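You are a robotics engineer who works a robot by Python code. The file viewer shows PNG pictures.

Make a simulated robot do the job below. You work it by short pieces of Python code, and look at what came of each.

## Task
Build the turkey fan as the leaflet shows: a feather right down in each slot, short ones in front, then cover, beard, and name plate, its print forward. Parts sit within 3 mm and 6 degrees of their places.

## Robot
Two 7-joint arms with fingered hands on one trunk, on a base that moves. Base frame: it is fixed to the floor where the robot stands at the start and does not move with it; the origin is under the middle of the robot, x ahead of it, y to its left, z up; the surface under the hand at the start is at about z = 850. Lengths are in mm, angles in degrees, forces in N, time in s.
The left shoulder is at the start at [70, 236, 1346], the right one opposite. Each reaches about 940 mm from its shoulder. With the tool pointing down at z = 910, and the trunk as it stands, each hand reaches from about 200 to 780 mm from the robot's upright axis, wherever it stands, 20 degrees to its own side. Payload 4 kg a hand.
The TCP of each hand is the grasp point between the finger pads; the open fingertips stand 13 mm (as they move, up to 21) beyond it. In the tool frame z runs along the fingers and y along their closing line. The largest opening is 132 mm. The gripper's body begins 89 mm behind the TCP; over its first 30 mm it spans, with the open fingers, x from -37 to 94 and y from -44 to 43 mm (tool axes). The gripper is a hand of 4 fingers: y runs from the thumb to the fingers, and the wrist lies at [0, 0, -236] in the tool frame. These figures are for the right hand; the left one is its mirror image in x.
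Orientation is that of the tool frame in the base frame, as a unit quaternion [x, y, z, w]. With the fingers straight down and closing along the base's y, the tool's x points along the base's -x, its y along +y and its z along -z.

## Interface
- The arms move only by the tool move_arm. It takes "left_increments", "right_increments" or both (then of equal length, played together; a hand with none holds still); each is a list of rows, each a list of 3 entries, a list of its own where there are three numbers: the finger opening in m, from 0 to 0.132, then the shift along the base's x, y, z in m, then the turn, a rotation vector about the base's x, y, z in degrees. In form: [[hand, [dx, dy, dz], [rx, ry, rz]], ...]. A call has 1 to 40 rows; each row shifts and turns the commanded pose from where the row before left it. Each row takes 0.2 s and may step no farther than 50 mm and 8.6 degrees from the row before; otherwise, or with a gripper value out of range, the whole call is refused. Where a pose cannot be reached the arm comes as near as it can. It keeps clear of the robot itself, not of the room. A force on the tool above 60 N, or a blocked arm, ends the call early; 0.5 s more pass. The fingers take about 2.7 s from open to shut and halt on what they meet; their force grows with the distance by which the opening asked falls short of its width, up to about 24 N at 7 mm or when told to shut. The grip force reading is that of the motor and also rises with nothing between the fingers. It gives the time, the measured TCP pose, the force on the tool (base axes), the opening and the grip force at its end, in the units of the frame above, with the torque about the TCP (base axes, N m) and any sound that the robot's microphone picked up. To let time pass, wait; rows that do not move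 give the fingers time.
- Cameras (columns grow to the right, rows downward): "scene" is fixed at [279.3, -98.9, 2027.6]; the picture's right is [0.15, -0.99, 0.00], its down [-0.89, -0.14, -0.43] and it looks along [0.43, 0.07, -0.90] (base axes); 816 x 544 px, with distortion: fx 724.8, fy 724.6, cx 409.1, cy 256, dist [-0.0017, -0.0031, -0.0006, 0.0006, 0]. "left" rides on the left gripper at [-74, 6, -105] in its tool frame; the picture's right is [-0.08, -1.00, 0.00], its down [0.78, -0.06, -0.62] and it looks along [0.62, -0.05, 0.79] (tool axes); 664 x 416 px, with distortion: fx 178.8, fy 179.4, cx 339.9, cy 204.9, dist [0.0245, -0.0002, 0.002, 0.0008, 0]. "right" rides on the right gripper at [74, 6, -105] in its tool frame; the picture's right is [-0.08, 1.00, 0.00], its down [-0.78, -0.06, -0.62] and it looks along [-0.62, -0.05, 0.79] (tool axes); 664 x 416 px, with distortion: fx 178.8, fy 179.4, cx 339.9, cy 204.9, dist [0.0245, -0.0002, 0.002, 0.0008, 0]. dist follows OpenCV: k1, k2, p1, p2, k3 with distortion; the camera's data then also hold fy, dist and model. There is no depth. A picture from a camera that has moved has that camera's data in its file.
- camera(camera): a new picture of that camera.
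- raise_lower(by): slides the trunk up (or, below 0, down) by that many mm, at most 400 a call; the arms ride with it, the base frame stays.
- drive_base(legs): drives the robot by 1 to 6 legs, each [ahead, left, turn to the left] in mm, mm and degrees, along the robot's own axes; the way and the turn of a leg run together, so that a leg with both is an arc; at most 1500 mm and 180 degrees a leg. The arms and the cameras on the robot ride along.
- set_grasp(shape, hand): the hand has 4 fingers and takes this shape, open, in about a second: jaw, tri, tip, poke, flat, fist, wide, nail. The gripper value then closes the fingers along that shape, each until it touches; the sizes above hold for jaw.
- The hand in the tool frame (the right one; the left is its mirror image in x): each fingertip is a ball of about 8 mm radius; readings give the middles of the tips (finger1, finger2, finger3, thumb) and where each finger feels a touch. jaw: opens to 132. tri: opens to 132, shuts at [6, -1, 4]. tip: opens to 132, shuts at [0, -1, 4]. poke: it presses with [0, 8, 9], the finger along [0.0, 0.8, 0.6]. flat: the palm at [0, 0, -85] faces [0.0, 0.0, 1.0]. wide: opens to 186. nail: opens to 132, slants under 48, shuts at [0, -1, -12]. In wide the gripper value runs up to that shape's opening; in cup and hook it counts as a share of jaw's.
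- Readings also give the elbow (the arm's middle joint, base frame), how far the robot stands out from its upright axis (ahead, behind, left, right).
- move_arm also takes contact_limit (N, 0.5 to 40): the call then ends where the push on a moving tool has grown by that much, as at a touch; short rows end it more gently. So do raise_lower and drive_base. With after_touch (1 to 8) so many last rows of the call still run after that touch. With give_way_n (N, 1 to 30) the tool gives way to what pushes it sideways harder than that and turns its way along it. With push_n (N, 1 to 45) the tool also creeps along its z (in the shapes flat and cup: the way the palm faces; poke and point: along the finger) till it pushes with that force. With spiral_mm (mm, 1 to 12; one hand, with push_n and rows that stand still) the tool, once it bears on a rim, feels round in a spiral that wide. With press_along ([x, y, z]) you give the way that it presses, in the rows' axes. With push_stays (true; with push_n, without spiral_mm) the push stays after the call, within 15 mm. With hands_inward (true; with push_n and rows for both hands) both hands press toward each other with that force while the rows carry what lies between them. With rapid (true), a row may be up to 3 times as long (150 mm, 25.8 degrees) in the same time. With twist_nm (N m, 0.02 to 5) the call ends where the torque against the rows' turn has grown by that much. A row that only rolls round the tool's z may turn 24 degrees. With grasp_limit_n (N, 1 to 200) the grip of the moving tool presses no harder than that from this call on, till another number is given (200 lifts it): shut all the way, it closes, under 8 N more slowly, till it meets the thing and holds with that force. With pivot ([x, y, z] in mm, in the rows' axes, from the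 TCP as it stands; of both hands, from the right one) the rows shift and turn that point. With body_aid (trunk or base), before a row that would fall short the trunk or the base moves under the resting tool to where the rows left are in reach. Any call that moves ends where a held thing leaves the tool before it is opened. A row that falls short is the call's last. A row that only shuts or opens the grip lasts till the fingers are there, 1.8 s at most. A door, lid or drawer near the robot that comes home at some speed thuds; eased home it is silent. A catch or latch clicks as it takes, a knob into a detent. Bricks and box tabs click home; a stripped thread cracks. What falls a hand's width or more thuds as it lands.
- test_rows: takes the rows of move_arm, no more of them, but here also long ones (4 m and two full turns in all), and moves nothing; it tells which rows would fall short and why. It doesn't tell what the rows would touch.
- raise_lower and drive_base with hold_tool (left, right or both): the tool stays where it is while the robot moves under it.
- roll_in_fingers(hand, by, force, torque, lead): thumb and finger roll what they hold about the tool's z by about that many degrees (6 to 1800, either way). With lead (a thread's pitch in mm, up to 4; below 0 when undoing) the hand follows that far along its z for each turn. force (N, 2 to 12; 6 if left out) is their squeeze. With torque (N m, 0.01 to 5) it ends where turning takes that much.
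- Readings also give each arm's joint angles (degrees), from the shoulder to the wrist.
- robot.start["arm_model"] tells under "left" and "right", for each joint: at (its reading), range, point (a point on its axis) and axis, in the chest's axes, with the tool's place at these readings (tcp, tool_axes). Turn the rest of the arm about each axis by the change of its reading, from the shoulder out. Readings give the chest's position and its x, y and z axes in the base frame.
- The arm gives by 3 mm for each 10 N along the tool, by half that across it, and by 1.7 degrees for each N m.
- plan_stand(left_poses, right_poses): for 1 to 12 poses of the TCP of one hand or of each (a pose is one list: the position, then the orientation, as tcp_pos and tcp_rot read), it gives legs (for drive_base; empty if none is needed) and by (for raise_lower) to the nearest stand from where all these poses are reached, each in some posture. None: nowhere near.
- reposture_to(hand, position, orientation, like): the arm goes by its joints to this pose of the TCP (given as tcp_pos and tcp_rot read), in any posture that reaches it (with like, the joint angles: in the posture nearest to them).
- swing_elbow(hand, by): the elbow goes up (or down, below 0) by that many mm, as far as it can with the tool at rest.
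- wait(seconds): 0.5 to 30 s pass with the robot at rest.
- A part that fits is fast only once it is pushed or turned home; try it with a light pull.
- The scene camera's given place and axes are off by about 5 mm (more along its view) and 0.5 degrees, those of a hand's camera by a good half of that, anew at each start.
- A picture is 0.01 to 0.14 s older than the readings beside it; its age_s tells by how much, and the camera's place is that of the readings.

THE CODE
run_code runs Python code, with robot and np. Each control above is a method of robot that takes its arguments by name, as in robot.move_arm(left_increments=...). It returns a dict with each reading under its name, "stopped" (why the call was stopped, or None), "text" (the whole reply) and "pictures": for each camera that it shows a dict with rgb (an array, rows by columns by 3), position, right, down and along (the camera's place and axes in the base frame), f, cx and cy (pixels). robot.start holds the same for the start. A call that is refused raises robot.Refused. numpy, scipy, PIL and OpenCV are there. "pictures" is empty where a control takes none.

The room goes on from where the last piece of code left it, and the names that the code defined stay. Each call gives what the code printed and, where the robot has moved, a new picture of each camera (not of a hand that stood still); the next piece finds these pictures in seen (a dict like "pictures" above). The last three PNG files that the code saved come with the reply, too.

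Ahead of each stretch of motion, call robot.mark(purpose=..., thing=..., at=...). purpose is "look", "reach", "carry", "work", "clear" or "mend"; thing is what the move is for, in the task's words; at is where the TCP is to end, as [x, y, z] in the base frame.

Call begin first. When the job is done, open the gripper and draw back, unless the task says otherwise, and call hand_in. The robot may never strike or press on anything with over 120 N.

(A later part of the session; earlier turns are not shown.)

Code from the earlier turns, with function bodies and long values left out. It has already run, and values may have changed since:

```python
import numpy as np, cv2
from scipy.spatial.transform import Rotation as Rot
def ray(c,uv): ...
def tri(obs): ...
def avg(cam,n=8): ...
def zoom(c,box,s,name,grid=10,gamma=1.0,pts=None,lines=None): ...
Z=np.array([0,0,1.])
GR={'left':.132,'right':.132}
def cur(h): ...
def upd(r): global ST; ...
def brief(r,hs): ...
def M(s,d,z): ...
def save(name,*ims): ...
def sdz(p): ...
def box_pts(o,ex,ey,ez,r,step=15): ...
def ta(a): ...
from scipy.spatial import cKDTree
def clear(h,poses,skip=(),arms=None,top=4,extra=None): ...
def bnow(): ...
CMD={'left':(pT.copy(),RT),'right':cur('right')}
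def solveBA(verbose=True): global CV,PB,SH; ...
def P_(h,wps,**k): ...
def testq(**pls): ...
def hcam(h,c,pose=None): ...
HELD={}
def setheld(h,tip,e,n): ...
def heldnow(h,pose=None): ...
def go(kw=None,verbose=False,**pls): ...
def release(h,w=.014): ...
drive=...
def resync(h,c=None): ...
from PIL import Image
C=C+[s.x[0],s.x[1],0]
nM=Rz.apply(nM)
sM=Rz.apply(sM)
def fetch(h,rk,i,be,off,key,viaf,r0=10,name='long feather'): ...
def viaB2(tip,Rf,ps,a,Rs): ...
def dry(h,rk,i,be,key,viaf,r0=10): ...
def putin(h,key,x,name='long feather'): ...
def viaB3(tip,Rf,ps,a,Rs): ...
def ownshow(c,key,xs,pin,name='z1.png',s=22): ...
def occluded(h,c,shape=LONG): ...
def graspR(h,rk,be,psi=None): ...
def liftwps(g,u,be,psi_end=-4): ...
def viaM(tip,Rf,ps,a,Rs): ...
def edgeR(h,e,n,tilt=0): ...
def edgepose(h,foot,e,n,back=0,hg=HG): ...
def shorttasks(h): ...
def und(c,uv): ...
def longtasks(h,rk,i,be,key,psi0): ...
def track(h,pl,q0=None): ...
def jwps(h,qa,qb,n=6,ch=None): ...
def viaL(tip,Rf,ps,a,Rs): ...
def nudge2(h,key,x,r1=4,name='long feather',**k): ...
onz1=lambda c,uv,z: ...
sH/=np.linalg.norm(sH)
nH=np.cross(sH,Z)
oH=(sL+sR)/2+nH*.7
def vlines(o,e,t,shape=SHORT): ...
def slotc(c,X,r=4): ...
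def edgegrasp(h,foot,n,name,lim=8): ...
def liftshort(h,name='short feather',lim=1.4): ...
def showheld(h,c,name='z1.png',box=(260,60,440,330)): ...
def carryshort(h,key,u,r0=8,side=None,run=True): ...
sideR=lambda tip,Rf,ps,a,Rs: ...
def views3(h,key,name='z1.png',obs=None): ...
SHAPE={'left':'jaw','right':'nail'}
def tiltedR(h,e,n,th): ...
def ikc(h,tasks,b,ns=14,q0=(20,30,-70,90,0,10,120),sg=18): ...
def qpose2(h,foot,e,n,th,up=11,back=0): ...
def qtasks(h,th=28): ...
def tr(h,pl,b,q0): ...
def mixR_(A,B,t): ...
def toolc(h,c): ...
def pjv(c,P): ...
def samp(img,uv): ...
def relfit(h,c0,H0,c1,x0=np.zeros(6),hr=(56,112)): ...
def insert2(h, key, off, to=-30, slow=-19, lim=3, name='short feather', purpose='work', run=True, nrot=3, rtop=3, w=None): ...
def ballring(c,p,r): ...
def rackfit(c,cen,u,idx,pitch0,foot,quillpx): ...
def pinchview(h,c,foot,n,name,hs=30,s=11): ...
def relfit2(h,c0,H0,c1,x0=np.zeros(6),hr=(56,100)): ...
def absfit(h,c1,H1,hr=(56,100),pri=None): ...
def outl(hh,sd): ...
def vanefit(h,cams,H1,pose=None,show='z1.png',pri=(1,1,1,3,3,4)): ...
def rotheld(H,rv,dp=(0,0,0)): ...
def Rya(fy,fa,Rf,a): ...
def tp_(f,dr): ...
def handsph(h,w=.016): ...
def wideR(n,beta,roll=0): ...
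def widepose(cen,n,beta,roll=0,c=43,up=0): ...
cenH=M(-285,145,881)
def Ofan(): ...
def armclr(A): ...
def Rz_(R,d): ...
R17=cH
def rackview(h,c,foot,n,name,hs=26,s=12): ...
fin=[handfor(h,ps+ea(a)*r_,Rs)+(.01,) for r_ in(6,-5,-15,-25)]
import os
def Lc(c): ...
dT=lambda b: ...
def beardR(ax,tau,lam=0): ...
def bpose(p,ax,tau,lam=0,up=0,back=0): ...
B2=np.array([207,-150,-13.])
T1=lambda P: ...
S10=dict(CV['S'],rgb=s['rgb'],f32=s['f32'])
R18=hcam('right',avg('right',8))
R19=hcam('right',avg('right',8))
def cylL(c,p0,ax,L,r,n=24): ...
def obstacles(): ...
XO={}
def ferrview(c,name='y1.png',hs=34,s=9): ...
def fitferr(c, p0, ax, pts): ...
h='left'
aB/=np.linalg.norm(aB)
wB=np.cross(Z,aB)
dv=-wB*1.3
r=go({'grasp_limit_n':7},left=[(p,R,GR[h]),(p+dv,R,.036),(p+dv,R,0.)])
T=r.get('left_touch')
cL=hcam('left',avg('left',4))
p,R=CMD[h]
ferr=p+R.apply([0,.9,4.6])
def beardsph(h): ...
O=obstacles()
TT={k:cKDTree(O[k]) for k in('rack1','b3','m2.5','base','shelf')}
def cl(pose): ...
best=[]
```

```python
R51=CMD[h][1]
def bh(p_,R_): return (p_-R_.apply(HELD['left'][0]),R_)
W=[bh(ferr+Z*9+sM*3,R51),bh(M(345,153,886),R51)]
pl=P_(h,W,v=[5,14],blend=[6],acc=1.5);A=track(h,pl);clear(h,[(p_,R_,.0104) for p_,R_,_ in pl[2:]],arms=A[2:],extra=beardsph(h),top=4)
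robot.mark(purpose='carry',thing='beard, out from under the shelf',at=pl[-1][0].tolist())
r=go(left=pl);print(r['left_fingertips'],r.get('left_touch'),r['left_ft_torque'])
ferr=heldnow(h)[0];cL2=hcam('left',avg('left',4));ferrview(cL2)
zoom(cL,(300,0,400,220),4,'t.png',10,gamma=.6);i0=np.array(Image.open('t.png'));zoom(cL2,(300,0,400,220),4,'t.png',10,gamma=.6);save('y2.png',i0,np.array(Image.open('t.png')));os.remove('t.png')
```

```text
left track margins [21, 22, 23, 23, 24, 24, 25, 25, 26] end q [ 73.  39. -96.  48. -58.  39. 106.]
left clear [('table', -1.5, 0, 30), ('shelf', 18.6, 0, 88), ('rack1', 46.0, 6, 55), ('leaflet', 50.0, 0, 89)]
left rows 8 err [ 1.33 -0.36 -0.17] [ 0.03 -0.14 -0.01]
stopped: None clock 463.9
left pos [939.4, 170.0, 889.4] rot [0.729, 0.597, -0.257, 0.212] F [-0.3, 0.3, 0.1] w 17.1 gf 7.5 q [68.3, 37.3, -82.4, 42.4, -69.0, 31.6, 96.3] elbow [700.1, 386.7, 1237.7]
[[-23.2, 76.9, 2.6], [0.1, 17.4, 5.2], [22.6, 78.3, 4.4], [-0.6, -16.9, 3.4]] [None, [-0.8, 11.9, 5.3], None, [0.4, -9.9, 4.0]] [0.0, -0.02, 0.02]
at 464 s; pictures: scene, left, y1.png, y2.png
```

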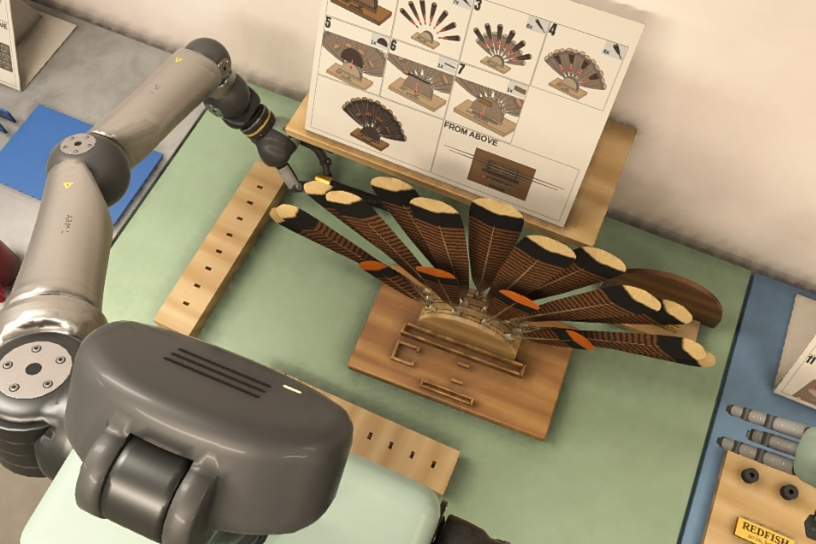

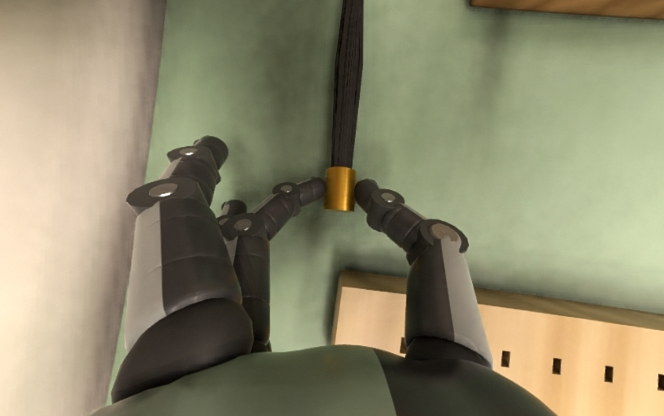

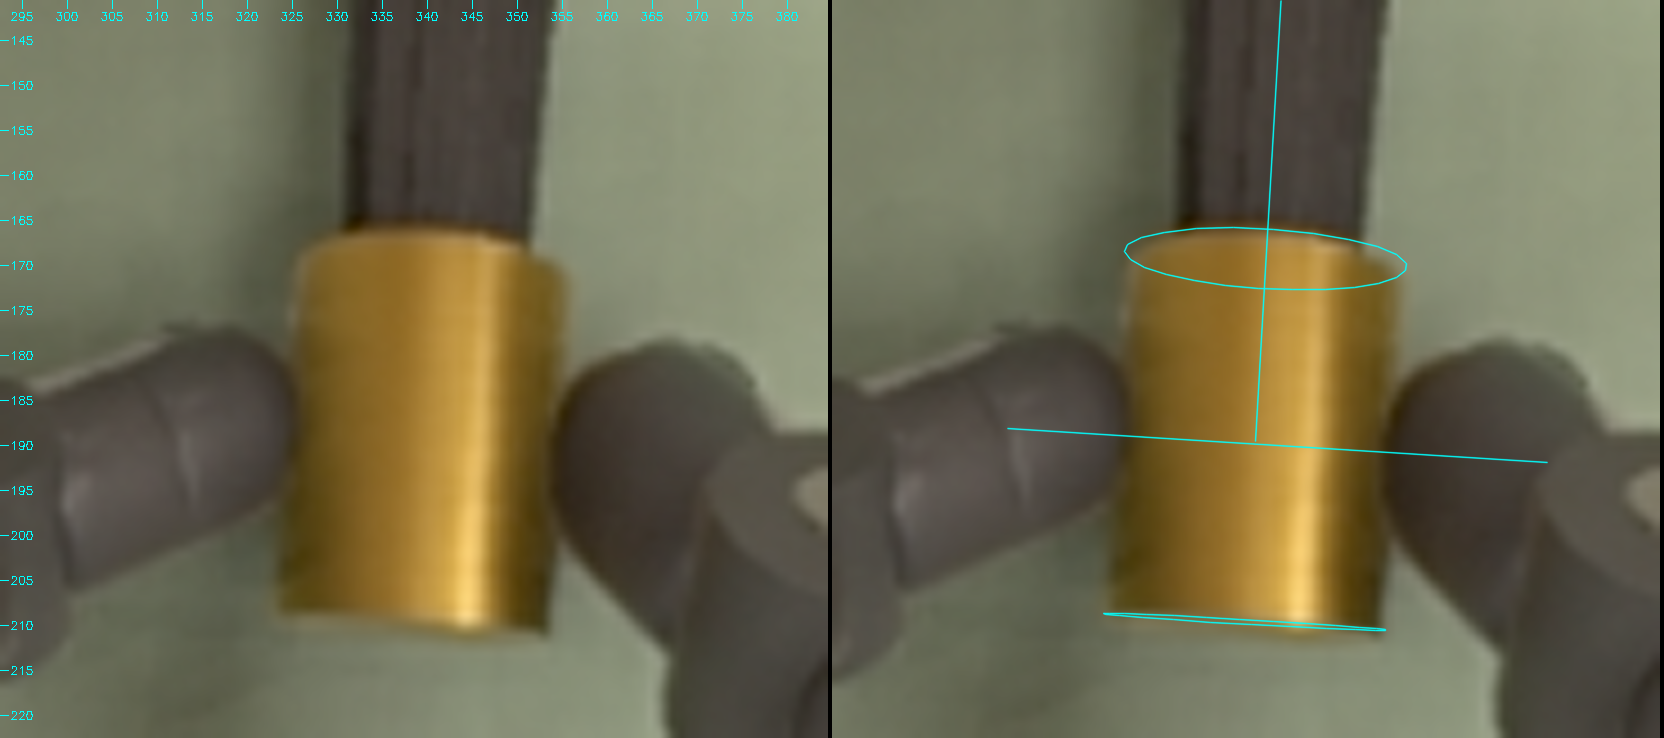

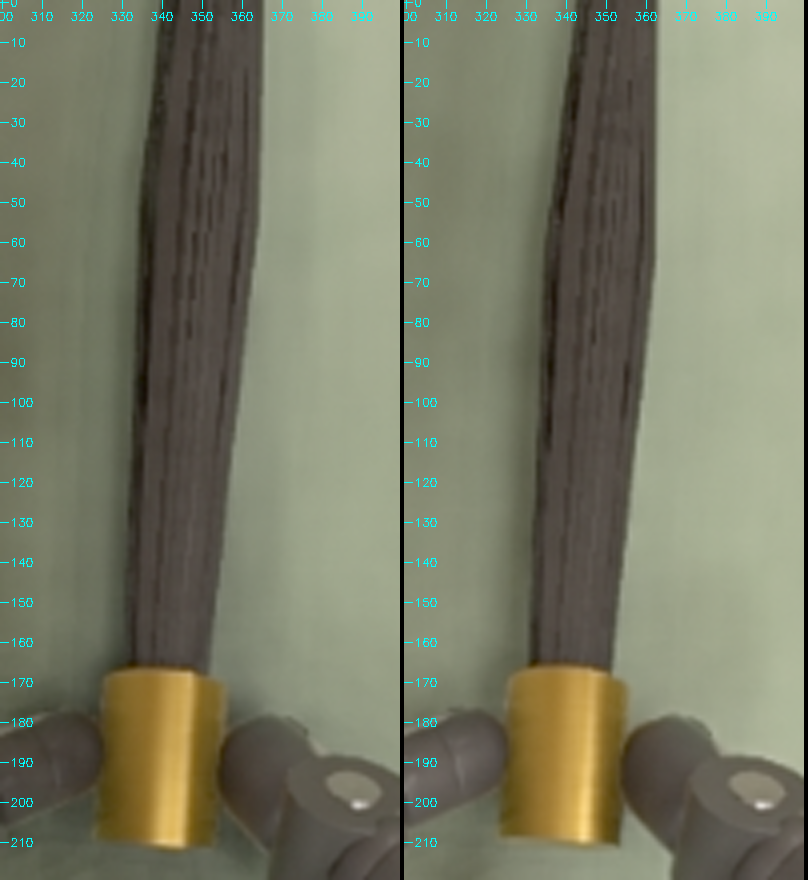

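```python
def Ry_(yw): return Rot.from_euler('z',-yw,degrees=True)*R51
W=[bh(M(416,128,919),R51),bh(M(420,-10,920),Ry_(4)),bh(M(378,-72,902),Ry_(24)),bh(M(348,-80,876),Ry_(30)),bh(M(346,-80,867),Ry_(30))]
pl=P_(h,W,v=[20,24,20,14,6],w=5,blend=[28,40,25,6],acc=1.5);A=track(h,pl);clear(h,[(p_,R_,.0104) for p_,R_,_ in pl],arms=A,extra=beardsph(h),top=7);print(len(pl))
if testq(left=pl):
    robot.mark(purpose='carry',thing='beard, to a free spot in front for a grip from above',at=pl[-1][0].tolist())
    r=go(left=pl);print(r['left_fingertips'],r.get('left_touch'))
```

```text
left track margins [17, 18, 19, 20, 20, 21, 22, 24, 25, 27, 27, 27, 27, 25, 24, 24, 25, 25, 26, 27, 27] end q [  74.   60. -107.   92.  -57.   30.   93.]
left clear [('table', -2.3, 20, 30), ('rack1', 13.3, 12, 30), ('base', 24.3, 20, 87), ('rack2', 30.2, 18, 87), ('shelf', 30.9, 3, 67), ('b3', 44.3, 10, 87), ('leaflet', 60.6, 2, 67)]
21
['every row is in reach']
left rows 20 err [1.87 0.94 3.43] [-0.51 -0.25 -0.1 ]
stopped: None clock 468.2
left pos [713.8, 220.5, 874.0] rot [0.859, 0.386, -0.304, 0.142] F [-1.7, -0.5, 6.0] w 17.1 gf 6.5 q [57.5, 61.3, -81.8, 90.9, -69.9, 23.8, 87.9] elbow [615.7, 513.4, 1237.7]
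[[-23.2, 76.9, 2.6], [0.1, 17.4, 5.2], [23.0, 78.8, 4.0], [-0.6, -16.9, 3.4]] [None, [0.2, 11.6, 4.6], [28.3, 84.2, 8.6], [-0.5, -9.8, 3.3]]
at 468 s; pictures: scene, left
```

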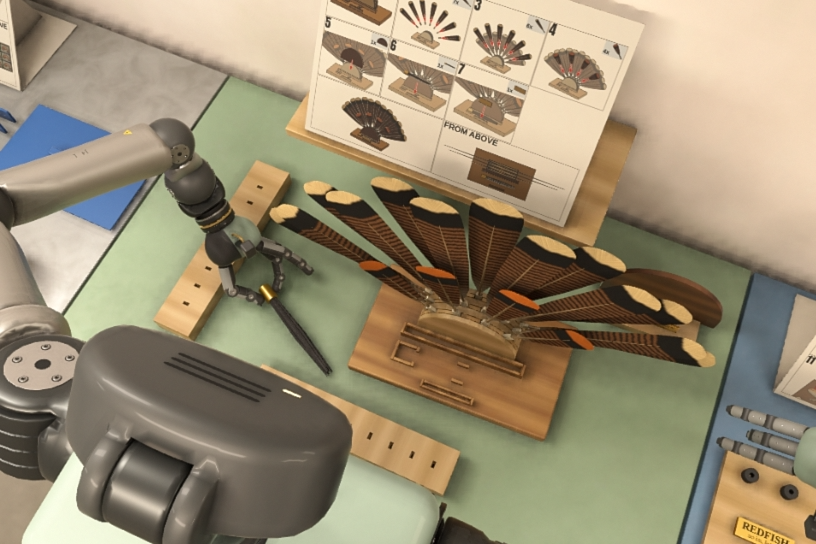

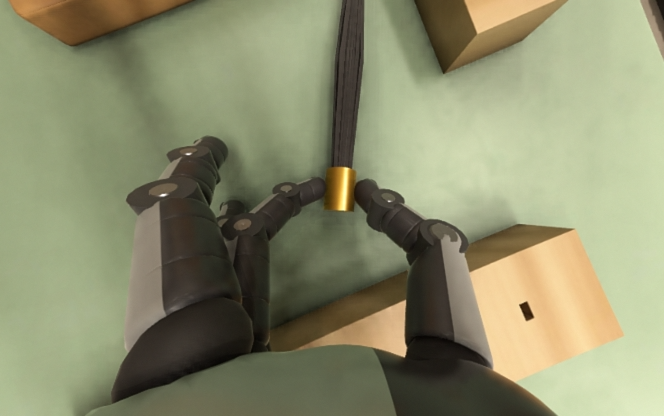

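```python
p,R=CMD[h];fp=heldnow(h)[0];ax2=Rot.from_euler('z',-30,degrees=True).apply(aB)
def lean_(l,dz): Rr=Rot.from_rotvec(ax2*np.radians(l));return (fp+Rr.apply(p-fp)+Z*dz,Rr*R,0.)
pl=[(p,R,0.),lean_(3.5,1),lean_(6.5,0),lean_(7,-1.5),lean_(7,-3)]
print([sdz(q[0]+q[1].apply([23,78.8,4])).round(1) for q in pl])
robot.mark(purpose='carry',thing='beard, down on the free spot',at=pl[-1][0].tolist())
r=go(left=pl);print(r.get('left_touch'),sdz(heldnow(h,cur(h))[0]))
```

```text
[array([323.8,  -3.1, 853. ]), array([323.4,  -2.5, 858.8]), array([323.2,  -2.2, 861.9]), array([323.2,  -2.2, 861.1]), array([323.2,  -2.2, 859.6])]
left rows 4 err [ 1.3   1.56 -0.04] [ 0.06  0.3  -0.1 ]
stopped: None clock 469.2
left pos [712.9, 221.4, 867.4] rot [0.865, 0.369, -0.282, 0.188] F [1.0, 0.7, 0.5] w 17.1 gf 7.2 q [54.1, 65.0, -80.6, 94.4, -63.2, 23.3, 85.1] elbow [597.9, 530.3, 1239.4]
[None, [0.4, 11.6, 4.9], None, [0.2, -9.9, 4.4]] [347.8  -79.08 863.96]
at 469 s; pictures: scene, left
```

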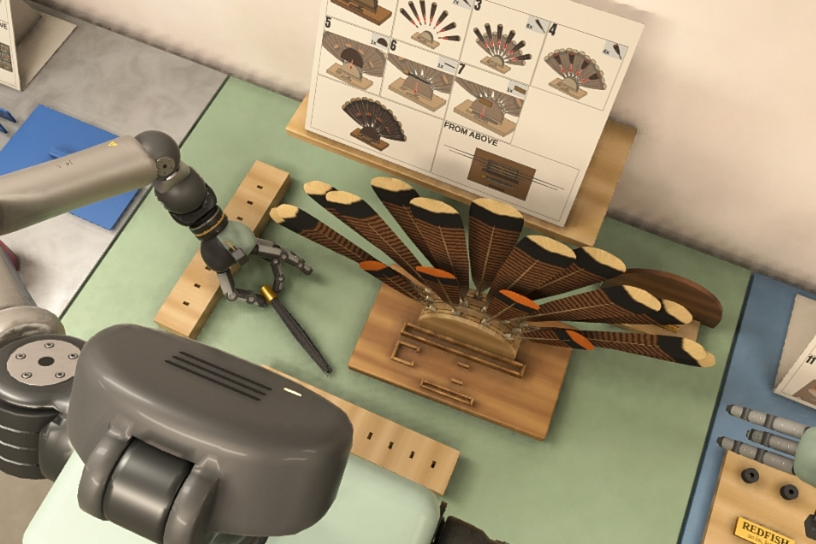

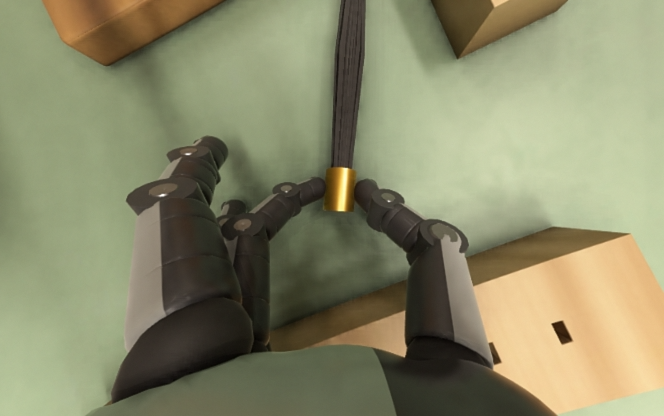

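```python
p,R=CMD[h];pb=fp+ax2*30;pb[2]=862;waitL=bpose(pb+nM*-12,ax2,90,0,62)
g0=GR[h];GR[h]=.038
pl=P_(h,[(p+Z*18-ax2*4,R,.042),waitL+(.05,)],v=[9,18],w=6.5,blend=[14],acc=1.5);GR[h]=g0
A=track(h,pl);clear(h,pl[1:],arms=A[1:],top=6)
for b in[(*B2,1343),(*B2,1445)]:
    sc,Q,A=ikc('left',[('w',*waitL)],b,q0=(50,50,-80,90,-60,-10,70),sg=10);print(sc.round(),Q.round(),armclr(A[0]))
    sc,Q,A=ikc('right',[('w',*CMD['right'])],b,q0=(20,80,-40,120,-55,-20,30),sg=10);print(sc.round(),Q.round())
print(testq(left=pl))
```

```text
left track margins [22, 22, 22, 22, 21, 19, 17, 13, 10, 7, 7] end q [  85.   53. -105.  128.  -77.  -14.  136.]
left clear [('table', 3.0, 0, 45), ('rack1', 17.4, 0, 56), ('b3', 24.8, 9, 38), ('m2.5', 35.2, 7, 70), ('b2', 58.0, 8, 70), ('rack2', 73.0, 9, 45)]
[10.] [[ 77.  82. -95. 114. -74.  -9.  92.]] 41.97578242967751
[11.] [[-33. 114.  12. 133. -49. -14.  50.]]
[25.] [[ 62.  75. -96. 103. -59. -14.  86.]] 41.98128909962968
[21.] [[ 31.  77. -52. 123. -63. -31.  32.]]
['every row is in reach']
True
at 469 s; pictures: scene
```

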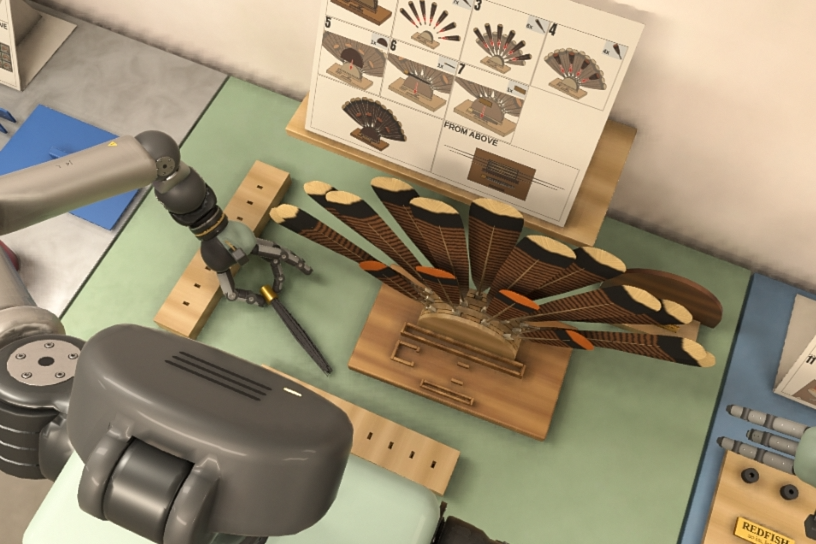

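```python
robot.mark(purpose='clear',thing='beard',at=pl[-1][0].tolist())
release('left',.038);pl[0]=(pl[0][0],pl[0][1],.038)
r=go(left=pl)
robot.mark(purpose='reach',thing='cover',at=CMD['right'][0].tolist())
r=upd(robot.raise_lower(by=103,hold_tool='both'));brief(r,['left','right']);print(r['chest position'],r['stopped'])
cL=hcam('left',avg('left',4))
```

```text
open 38.5 [0.2, 0.0, 1.0] ['left_touch: [-, -, -, [6.2, -32.1, 14.1]]']
left rows 10 err [1.7  0.51 0.6 ] [-0.05  0.1  -0.01]
stopped: None clock 474.0
left pos [681.6, 196.6, 928.9] rot [0.911, 0.412, -0.001, 0.0] F [0.3, 0.3, 0.7] w 48.8 gf 0.1 q [74.9, 54.7, -92.3, 128.2, -83.5, -15.9, 135.4] elbow [662.2, 479.1, 1283.2]
stopped: None clock 476.0
left pos [680.9, 195.3, 926.4] rot [0.911, 0.412, 0.0, -0.001] F [-0.7, -0.3, -0.5] w 48.8 gf 0.0 q [63.9, 51.5, -97.8, 115.9, -70.5, -26.5, 123.4] elbow [654.1, 464.4, 1330.4]
right pos [543.7, -602.1, 1007.8] rot [0.106, 0.982, -0.018, 0.154] F [-0.6, 0.6, -0.7] w 108.4 gf 0.1 q [-2.5, 97.2, -31.3, 101.0, -37.8, -1.6, 7.9] elbow [219.3, -530.0, 1465.9]
[266.2, 57.3, 1441.0] None
at 476 s; pictures: scene, left
```

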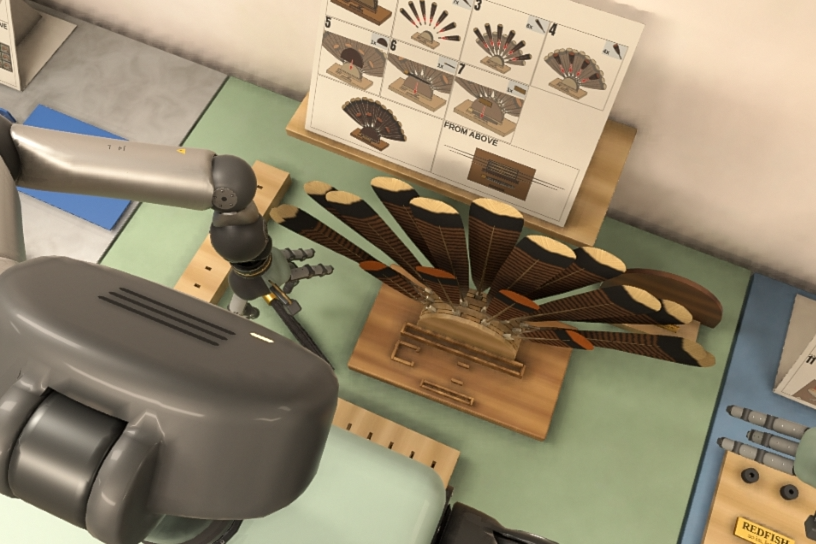

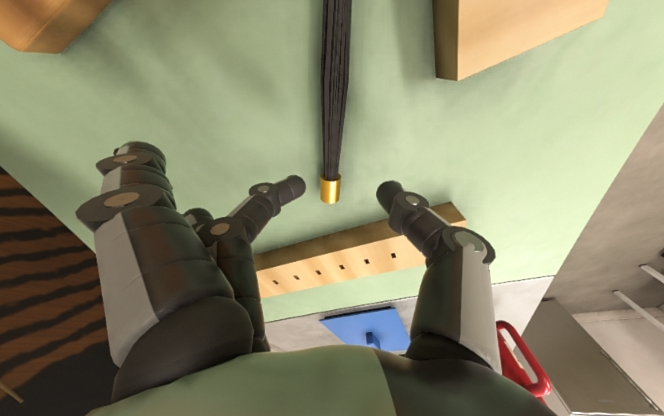

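```python
for nm,obs in[('far top',[(R17,(38,346)),(R18,(136,351)),(R19,(86,362))]),('far bottom',[(R17,(38,211)),(R18,(145,226)),(R19,(103,180))]),('near bottom',[(R18,(307,219)),(R19,(339,173)),(S10,(775,388))])]:
    X,e=tri(obs);print(nm,sdz(X).round(),e)
def coverL(cen,n,Rr=100,b=20,th=9,up=Z):
    s_=np.cross(up,n);o=[cen+s_*Rr-up*b]+[cen+Rr*(s_*np.cos(t)+up*np.sin(t)) for t in np.linspace(0,np.pi,40)]+[cen-s_*Rr-up*b,cen+s_*Rr-up*b]
    return [np.array(o)-n*th/2,np.array(o)+n*th/2]
ims=[]
for c,b,s in((CV['S'],(585,255,735,345),7),(R18,(345,205,435,275),9),(R17,(275,195,370,255),10)):
    L=[pjv(c,x) for x in coverL(cenH,nH)];zoom(c,b,s,'t.png',10,gamma=.6);i0=np.array(Image.open('t.png'));zoom(c,b,s,'t.png',0,gamma=.6,lines=L);ims.append(np.vstack([i0,np.array(Image.open('t.png'))]))
os.remove('t.png');save('y1.png',ims[0]);save('y2.png',*ims[1:])
```

```text
far top [-911.  180. 1116.] [array([-0.07, -0.92]), array([-0.82,  0.56]), array([1.45, 0.48])]
far bottom [-907.   38.  861.] [array([0.32, 0.57]), array([-0.89,  0.02]), array([ 1.18, -0.64])]
near bottom [-502.   75.  850.] [array([-0.26,  0.18]), array([-1.05,  0.76]), array([-2.18,  0.09])]
at 476 s; pictures: y1.png, y2.png
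```

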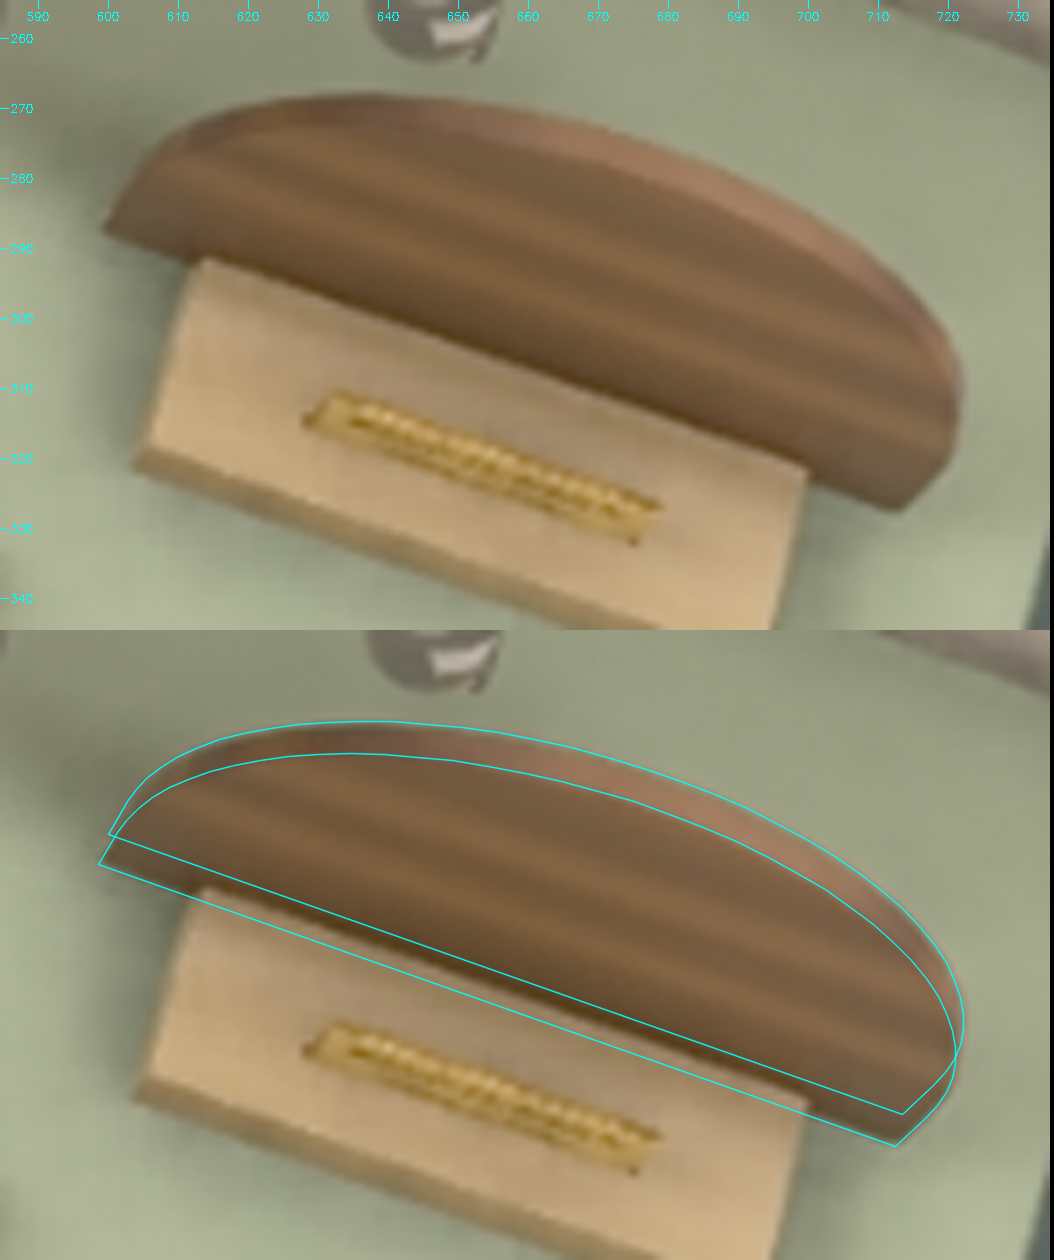

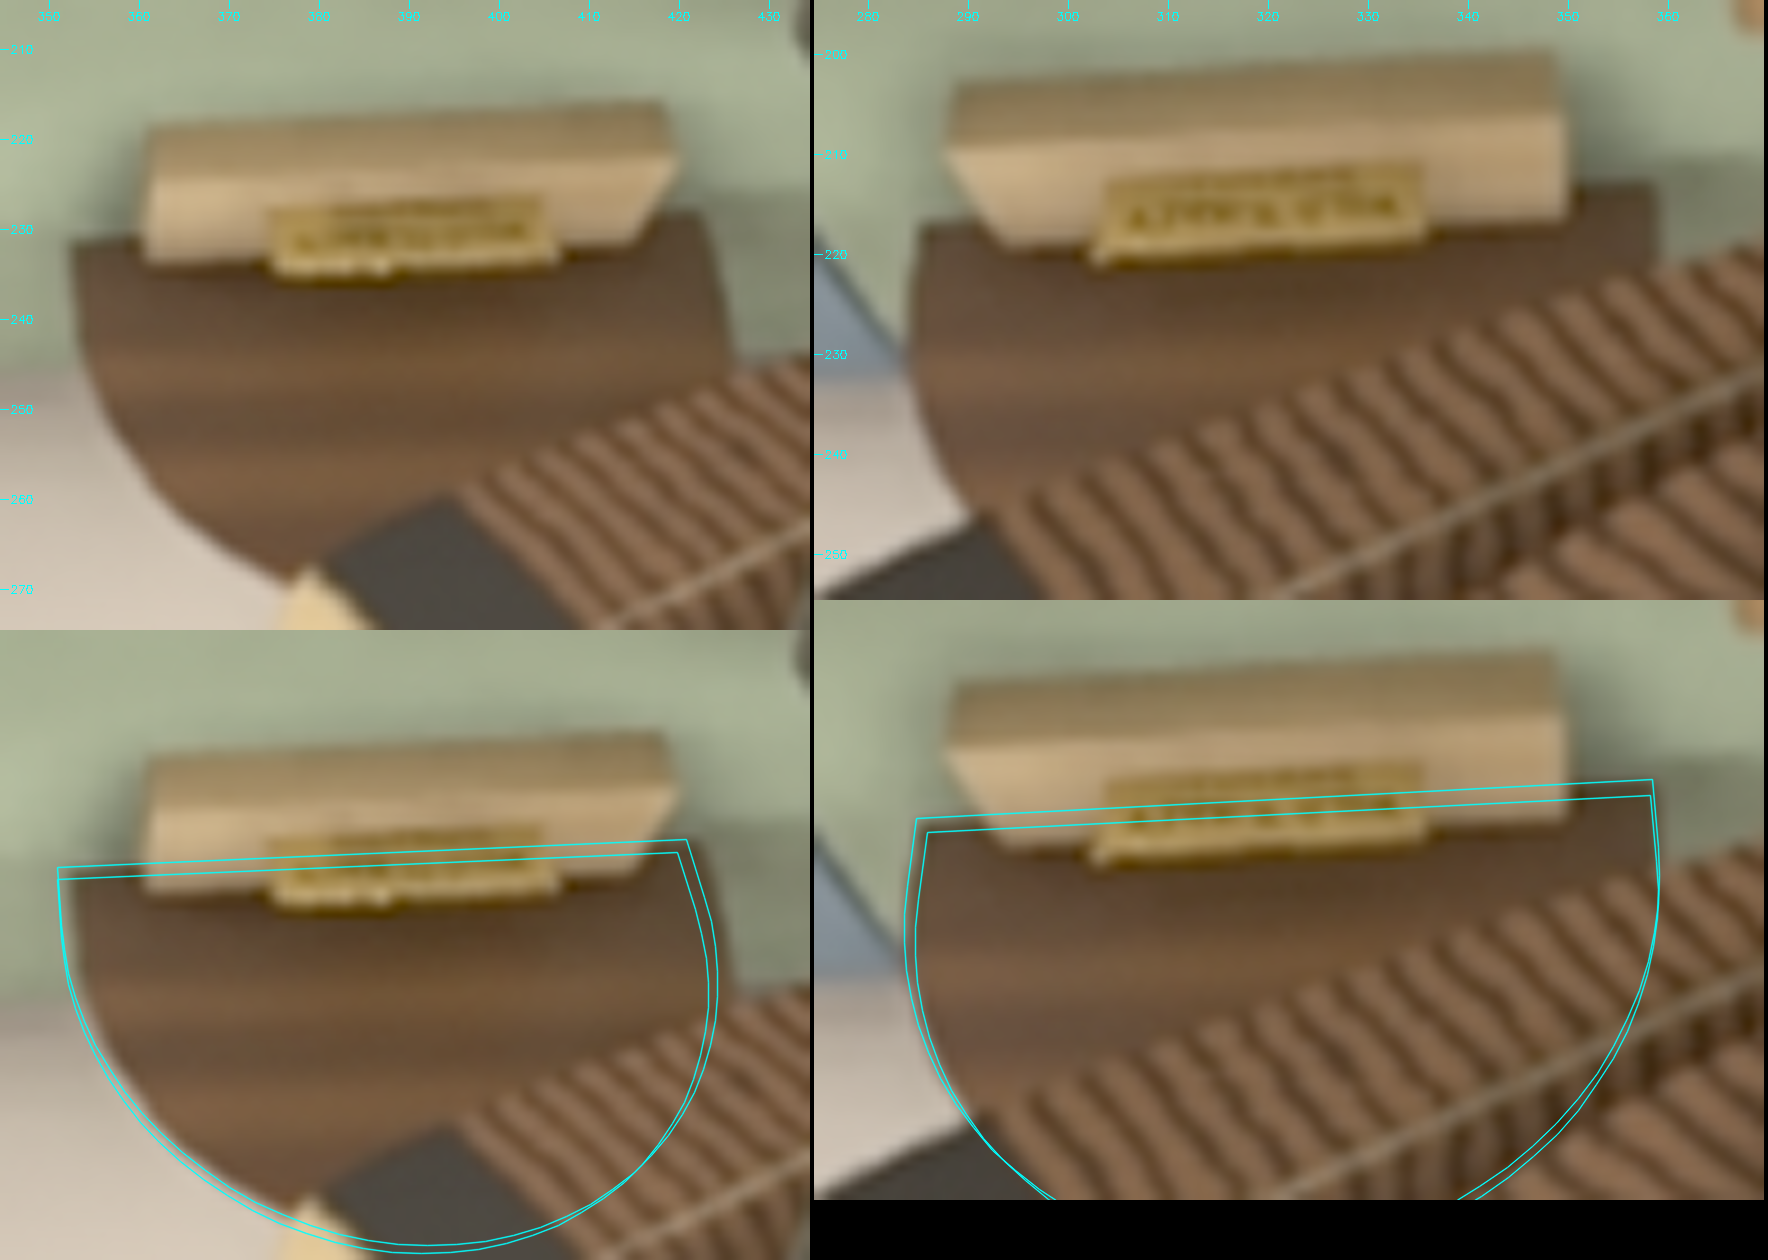

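```python
XO['nleaf']=np.array([M(s,75+(s+502)*.09+(z-851)*.537,z) for s in np.arange(-910,-500,10).tolist()+[-501] for z in np.arange(851,1125,10)]+[M(-501,d,z) for z in np.arange(851,1120,10) for d in np.arange(75+(z-851)*.537,300,12)])
XO['nboard']=np.array([M(s,d,888) for s in np.arange(-680,-446,10) for d in np.arange(-380,-45,10)])
XO['wall']=np.array([M(s,305,z) for s in np.arange(-700,0,20) for z in np.arange(851,1500,20)])
XO['holder']=box_pts(oH,sH,nH,Z,[(-75,75),(-40,40),(-20,0)],8);print(sdz(oH))
robot.mark(purpose='reach',thing='cover',at=CMD['right'][0].tolist())
r=drive(B2,hold_tool='both');brief(r,['left','right'])
for hh in('left','right'):resync(hh,avg(hh,1))
print(bnow(),dT(bnow()))
```

```text
[-284.98  140.07  871.06]
base [ 215.9 -106.4  -13.5] stopped in leg 1: the robot was blocked (the scanner: something stands in the base's way); the commanded pose is now the measured one
left [681.1 198.7 928.5] [1.2  2.61 0.2 ] [-0.05  0.1   0.09]
right [ 545.2 -597.9 1009.4] [0.94 4.15 0.83] [ 0.08  0.03 -0.04]
stopped: stopped in leg 1: the robot was blocked (the scanner: something stands in the base's way); the commanded pose is now the measured one clock 482.9
left pos [681.1, 198.7, 928.5] rot [0.911, 0.413, -0.001, 0.0] F [-0.8, 0.4, 0.6] w 48.8 gf 0.1 q [63.6, 72.7, -97.0, 107.8, -60.9, -16.6, 93.3] elbow [525.8, 394.0, 1380.8]
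right pos [545.2, -597.9, 1009.4] rot [0.106, 0.982, -0.017, 0.154] F [0.2, 0.3, -1.5] w 108.4 gf 0.0 q [7.1, 77.9, -25.2, 120.0, -63.1, -27.8, 23.8] elbow [191.0, -688.6, 1360.4]
tcp by camera reading [680.26 200.12 928.87] by arm [681.1 198.7 928.5]
tcp by camera reading [ 544.44 -600.12 1010.41] by arm [ 545.2 -597.9 1009.4]
(215.9, -106.4, -13.5, 1442.8) 112.67939999999999
at 483 s; pictures: scene, left
```

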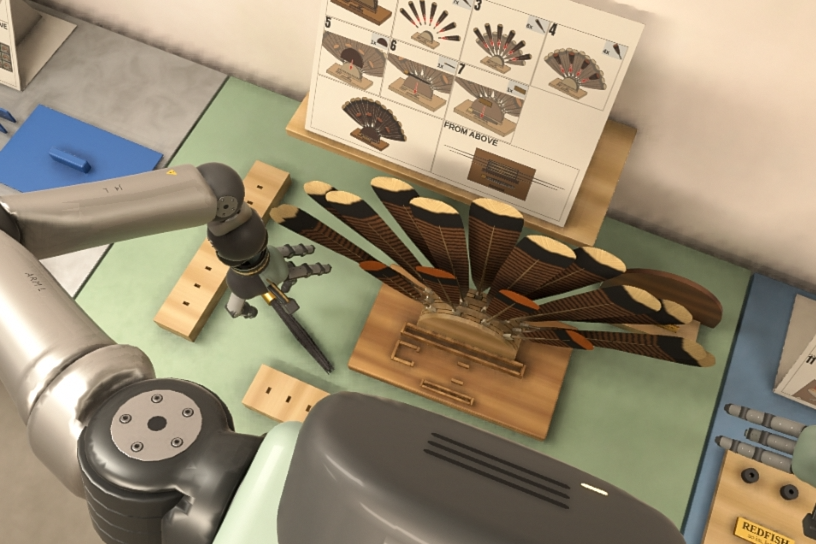

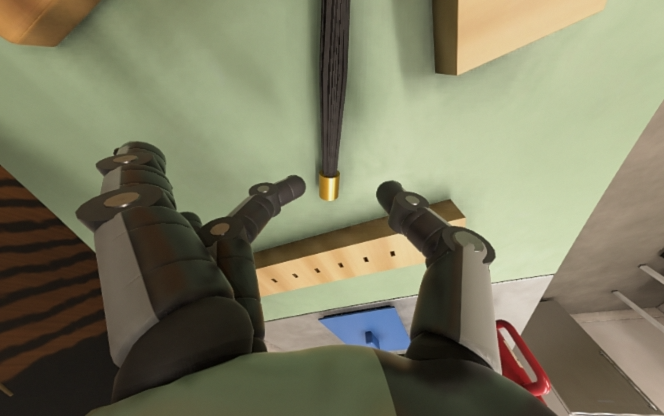

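```python
h='right';SHAPE[h]='wide';BETA=74;ROLL=4
def nY(psi): return Rot.from_euler('z',psi,degrees=True).apply(nH)
def cpose(s,d,z,psi,beta=BETA,roll=ROLL): return widepose(M(s,d,z),nY(psi),beta,roll)
def coversph(R_):
    P=[np.array([0,y,z]) for y in np.arange(-100,101,10) for z in(-20,0,20,40,60,80,100) if z<=0 or y*y+z*z<=100**2]
    return P
def covextra(beta=BETA,roll=ROLL):
    p,R=widepose(np.zeros(3),np.array([1.,0,0]),beta,roll);P=np.array(coversph(0)+[np.array([0,100*np.cos(t),100*np.sin(t)]) for t in np.linspace(0,np.pi,25)]);return np.c_[R.inv().apply(P-p),np.full(len(P),4.5)]
XO['coverH']=np.array([cenH+sH*y+Z*z for y in np.arange(-100,101,5) for z in np.arange(-20,101,5) if z<=0 or y*y+z*z<=1e4])
XO['plate']=np.array([M(s,107,z) for s in np.arange(-326,-243,6) for z in(875,885,896)])
for sg in(1,-1):
    p_,R_=cpose(-440,50,930,55*sg);print(sg,'camera',sdz(p_+R_.apply([78,6,-110])).round(),'finger',sdz(p_+R_.apply([0,101,-12])).round())
g0=GR[h];GR[h]=.186
Win=[cpose(-465,0,965,38),cpose(-435,90,965,42),cpose(-370,140,962,22),cpose(-295,145,945,2),cpose(-285,145,915,0)]
pl=P_(h,Win,v=[30,26,26,24,12],w=6,blend=[35,35,30,14],acc=1.5)
A=track(h,pl);clear(h,pl,arms=A,top=8);print(len(pl),testq(right=pl));plIn=pl
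fin=[cpose(-285,145,881,0)+(.18,)];A=track(h,pl+fin);clear(h,fin,arms=A[-1:],top=8);GR[h]=g0
```

```text
1 camera [-523.   -9. 1046.] finger [-382.  -30.  980.]
-1 camera [-356.   -8. 1046.] finger [-385.  132.  980.]
right track margins [21, 21, 20, 18, 17, 15, 13, 11, 10, 10, 11, 12, 14, 15, 16, 17, 17, 18, 20, 21, 22] end q [ 62.  33. -77.  72. -62. -26.  28.]
right clear [('nleaf', -8.5, 11, 47), ('b-3', 8.2, 8, 0), ('coverH', 17.7, 20, 45), ('b-2', 22.0, 20, 71), ('m-2.5', 39.6, 20, 71), ('m-1.5', 64.9, 20, 71), ('shelf', 74.4, 17, 7), ('holder', 77.1, 20, 45)]
Traceback (most recent call last):
  File "code244", line 16, in <module>
    A=track(h,pl);clear(h,pl,arms=A,top=8);print(len(pl),testq(right=pl));plIn=pl
                                                         ~~~~~^^^^^^^^^^
  File "code35", line 17, in testq
    t=robot.test_rows(**both(pls))['text'];print([l for l in t.split('\n') if 'fingertips' not in l]);return 'every row is in reach' in t
      ~~~~~~~~~~~~~~~^^^^^^^^^^^^^
Refused: 0.186 is not a number from 0 to 0.132
at 483 s; pictures: none, as the robot has not moved
```

```python
robot.mark(purpose='reach',thing='cover',at=cpose(-285,145,881,0)[0].tolist())
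r=upd(robot.set_grasp(shape='wide',hand='right'));print(r['right_fingertips'],r['right_grip_width']);GR['right']=.186
cR=hcam('right',avg('right',4));R20=cR;p,R=CMD['right'];S=handsph('right',.186)
L=[ballring(cR,p+R.apply(s_[:3]),s_[3]) for s_ in S[[0,5,10,14,15,20,25,30,35,45,51,57,62]]]
zoom(cR,(0,0,664,416),2,'y1.png',20,gamma=.7,lines=L)
```

```text
[[23.3, 102.5, -12.3], [-0.3, 100.8, -10.3], [-23.0, 102.0, -11.6], [0.1, -100.3, -13.6]] 184.9
at 484 s; pictures: scene, right, y1.png
```

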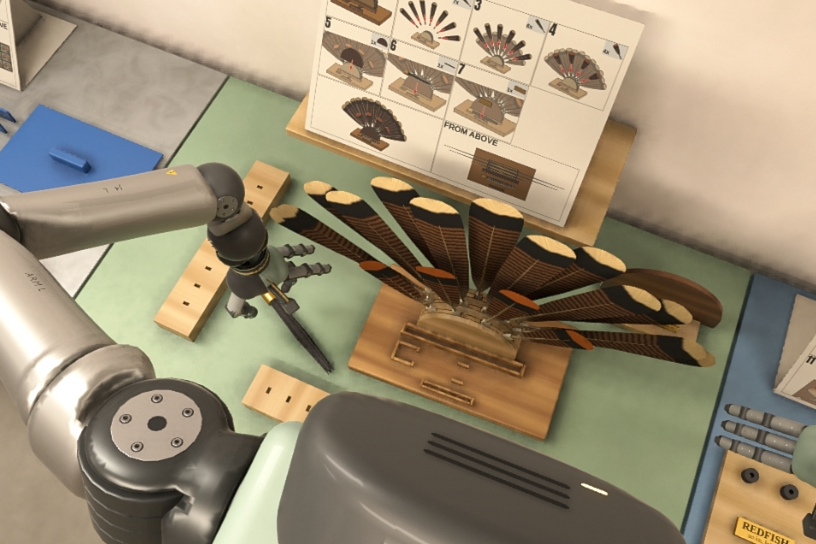

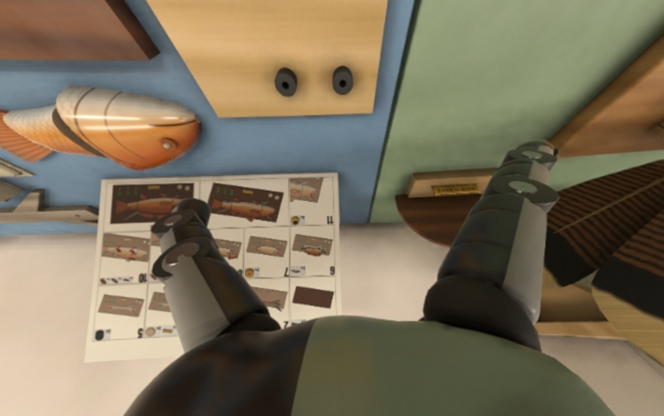

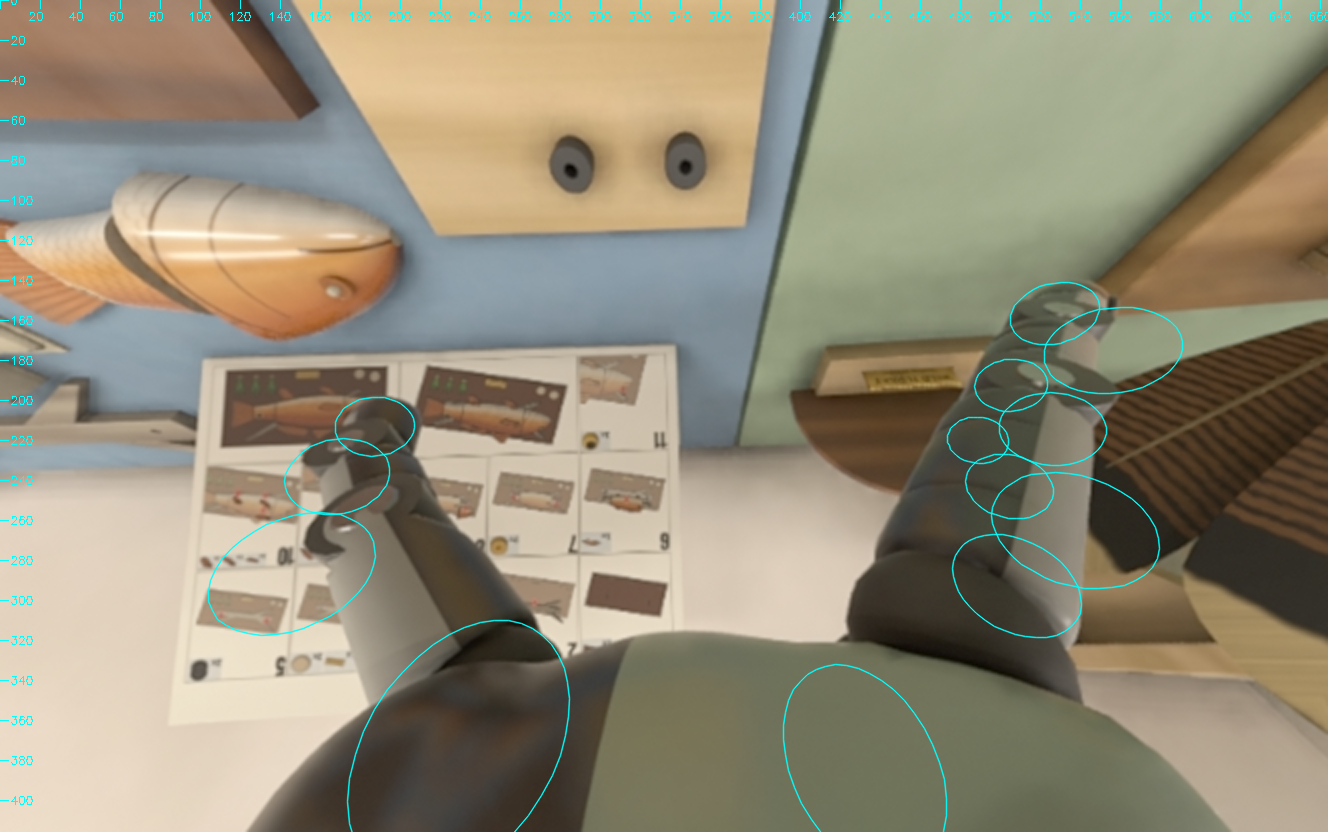

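```python
tc_=toolc('right',cR)
def onx(c,uv,x): d=ray(c,np.array(uv,float))[0];return c['position']+d*(x-c['position'][0])/d[0]
zoom(cR,(410,130,570,340),5,'t.png',10,gamma=.45);i0=np.array(Image.open('t.png'));zoom(cR,(140,180,300,390),5,'t.png',10,gamma=.45);save('y1.png',i0,np.array(Image.open('t.png')));os.remove('t.png')
for x in(30,32,34):print(x,'DIP',onx(tc_,(532,152),x).round(1),'PIP',onx(tc_,(523,186),x).round(1),'MCP',onx(tc_,(480,305),x).round(1))
for x in(9,11):print(x,'thumb IP',onx(tc_,(165,226),x).round(1),'MCP',onx(tc_,(177,256),x).round(1))
tl=toolc('left',cL)
for x in(-9,-10):print('left tip-shape finger2 DIP',onx(tl,(265,189),x).round(1),'PIP',onx(tl,(221,229),x).round(1),'thumb',onx(tl,(411,201),x-1).round(1),onx(tl,(467,240),x-2).round(1))
```

```text
30 DIP [ 30.   93.  -22.4] PIP [ 30.   68.7 -49.6] MCP [ 30.   30.  -89.9]
32 DIP [ 32.   88.7 -26.6] PIP [ 32.   65.6 -52.4] MCP [ 32.   28.8 -90.8]
34 DIP [ 34.   84.3 -30.7] PIP [ 34.   62.5 -55.2] MCP [ 34.   27.5 -91.6]
9 thumb IP [  9.  -94.7 -36.1] MCP [  9.  -72.8 -56.7]
11 thumb IP [ 11.  -91.5 -38.4] MCP [ 11.  -70.3 -58.3]
left tip-shape finger2 DIP [ -9.   44.7 -13.2] PIP [ -9.   52.9 -45.3] thumb [-10.  -39.6 -17.8] [-11.  -55.4 -46.3]
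left tip-shape finger2 DIP [-10.   44.  -14.7] PIP [-10.   52.1 -46.2] thumb [-11.  -38.8 -19.2] [-12.  -54.4 -47.2]
at 484 s; pictures: y1.png
```

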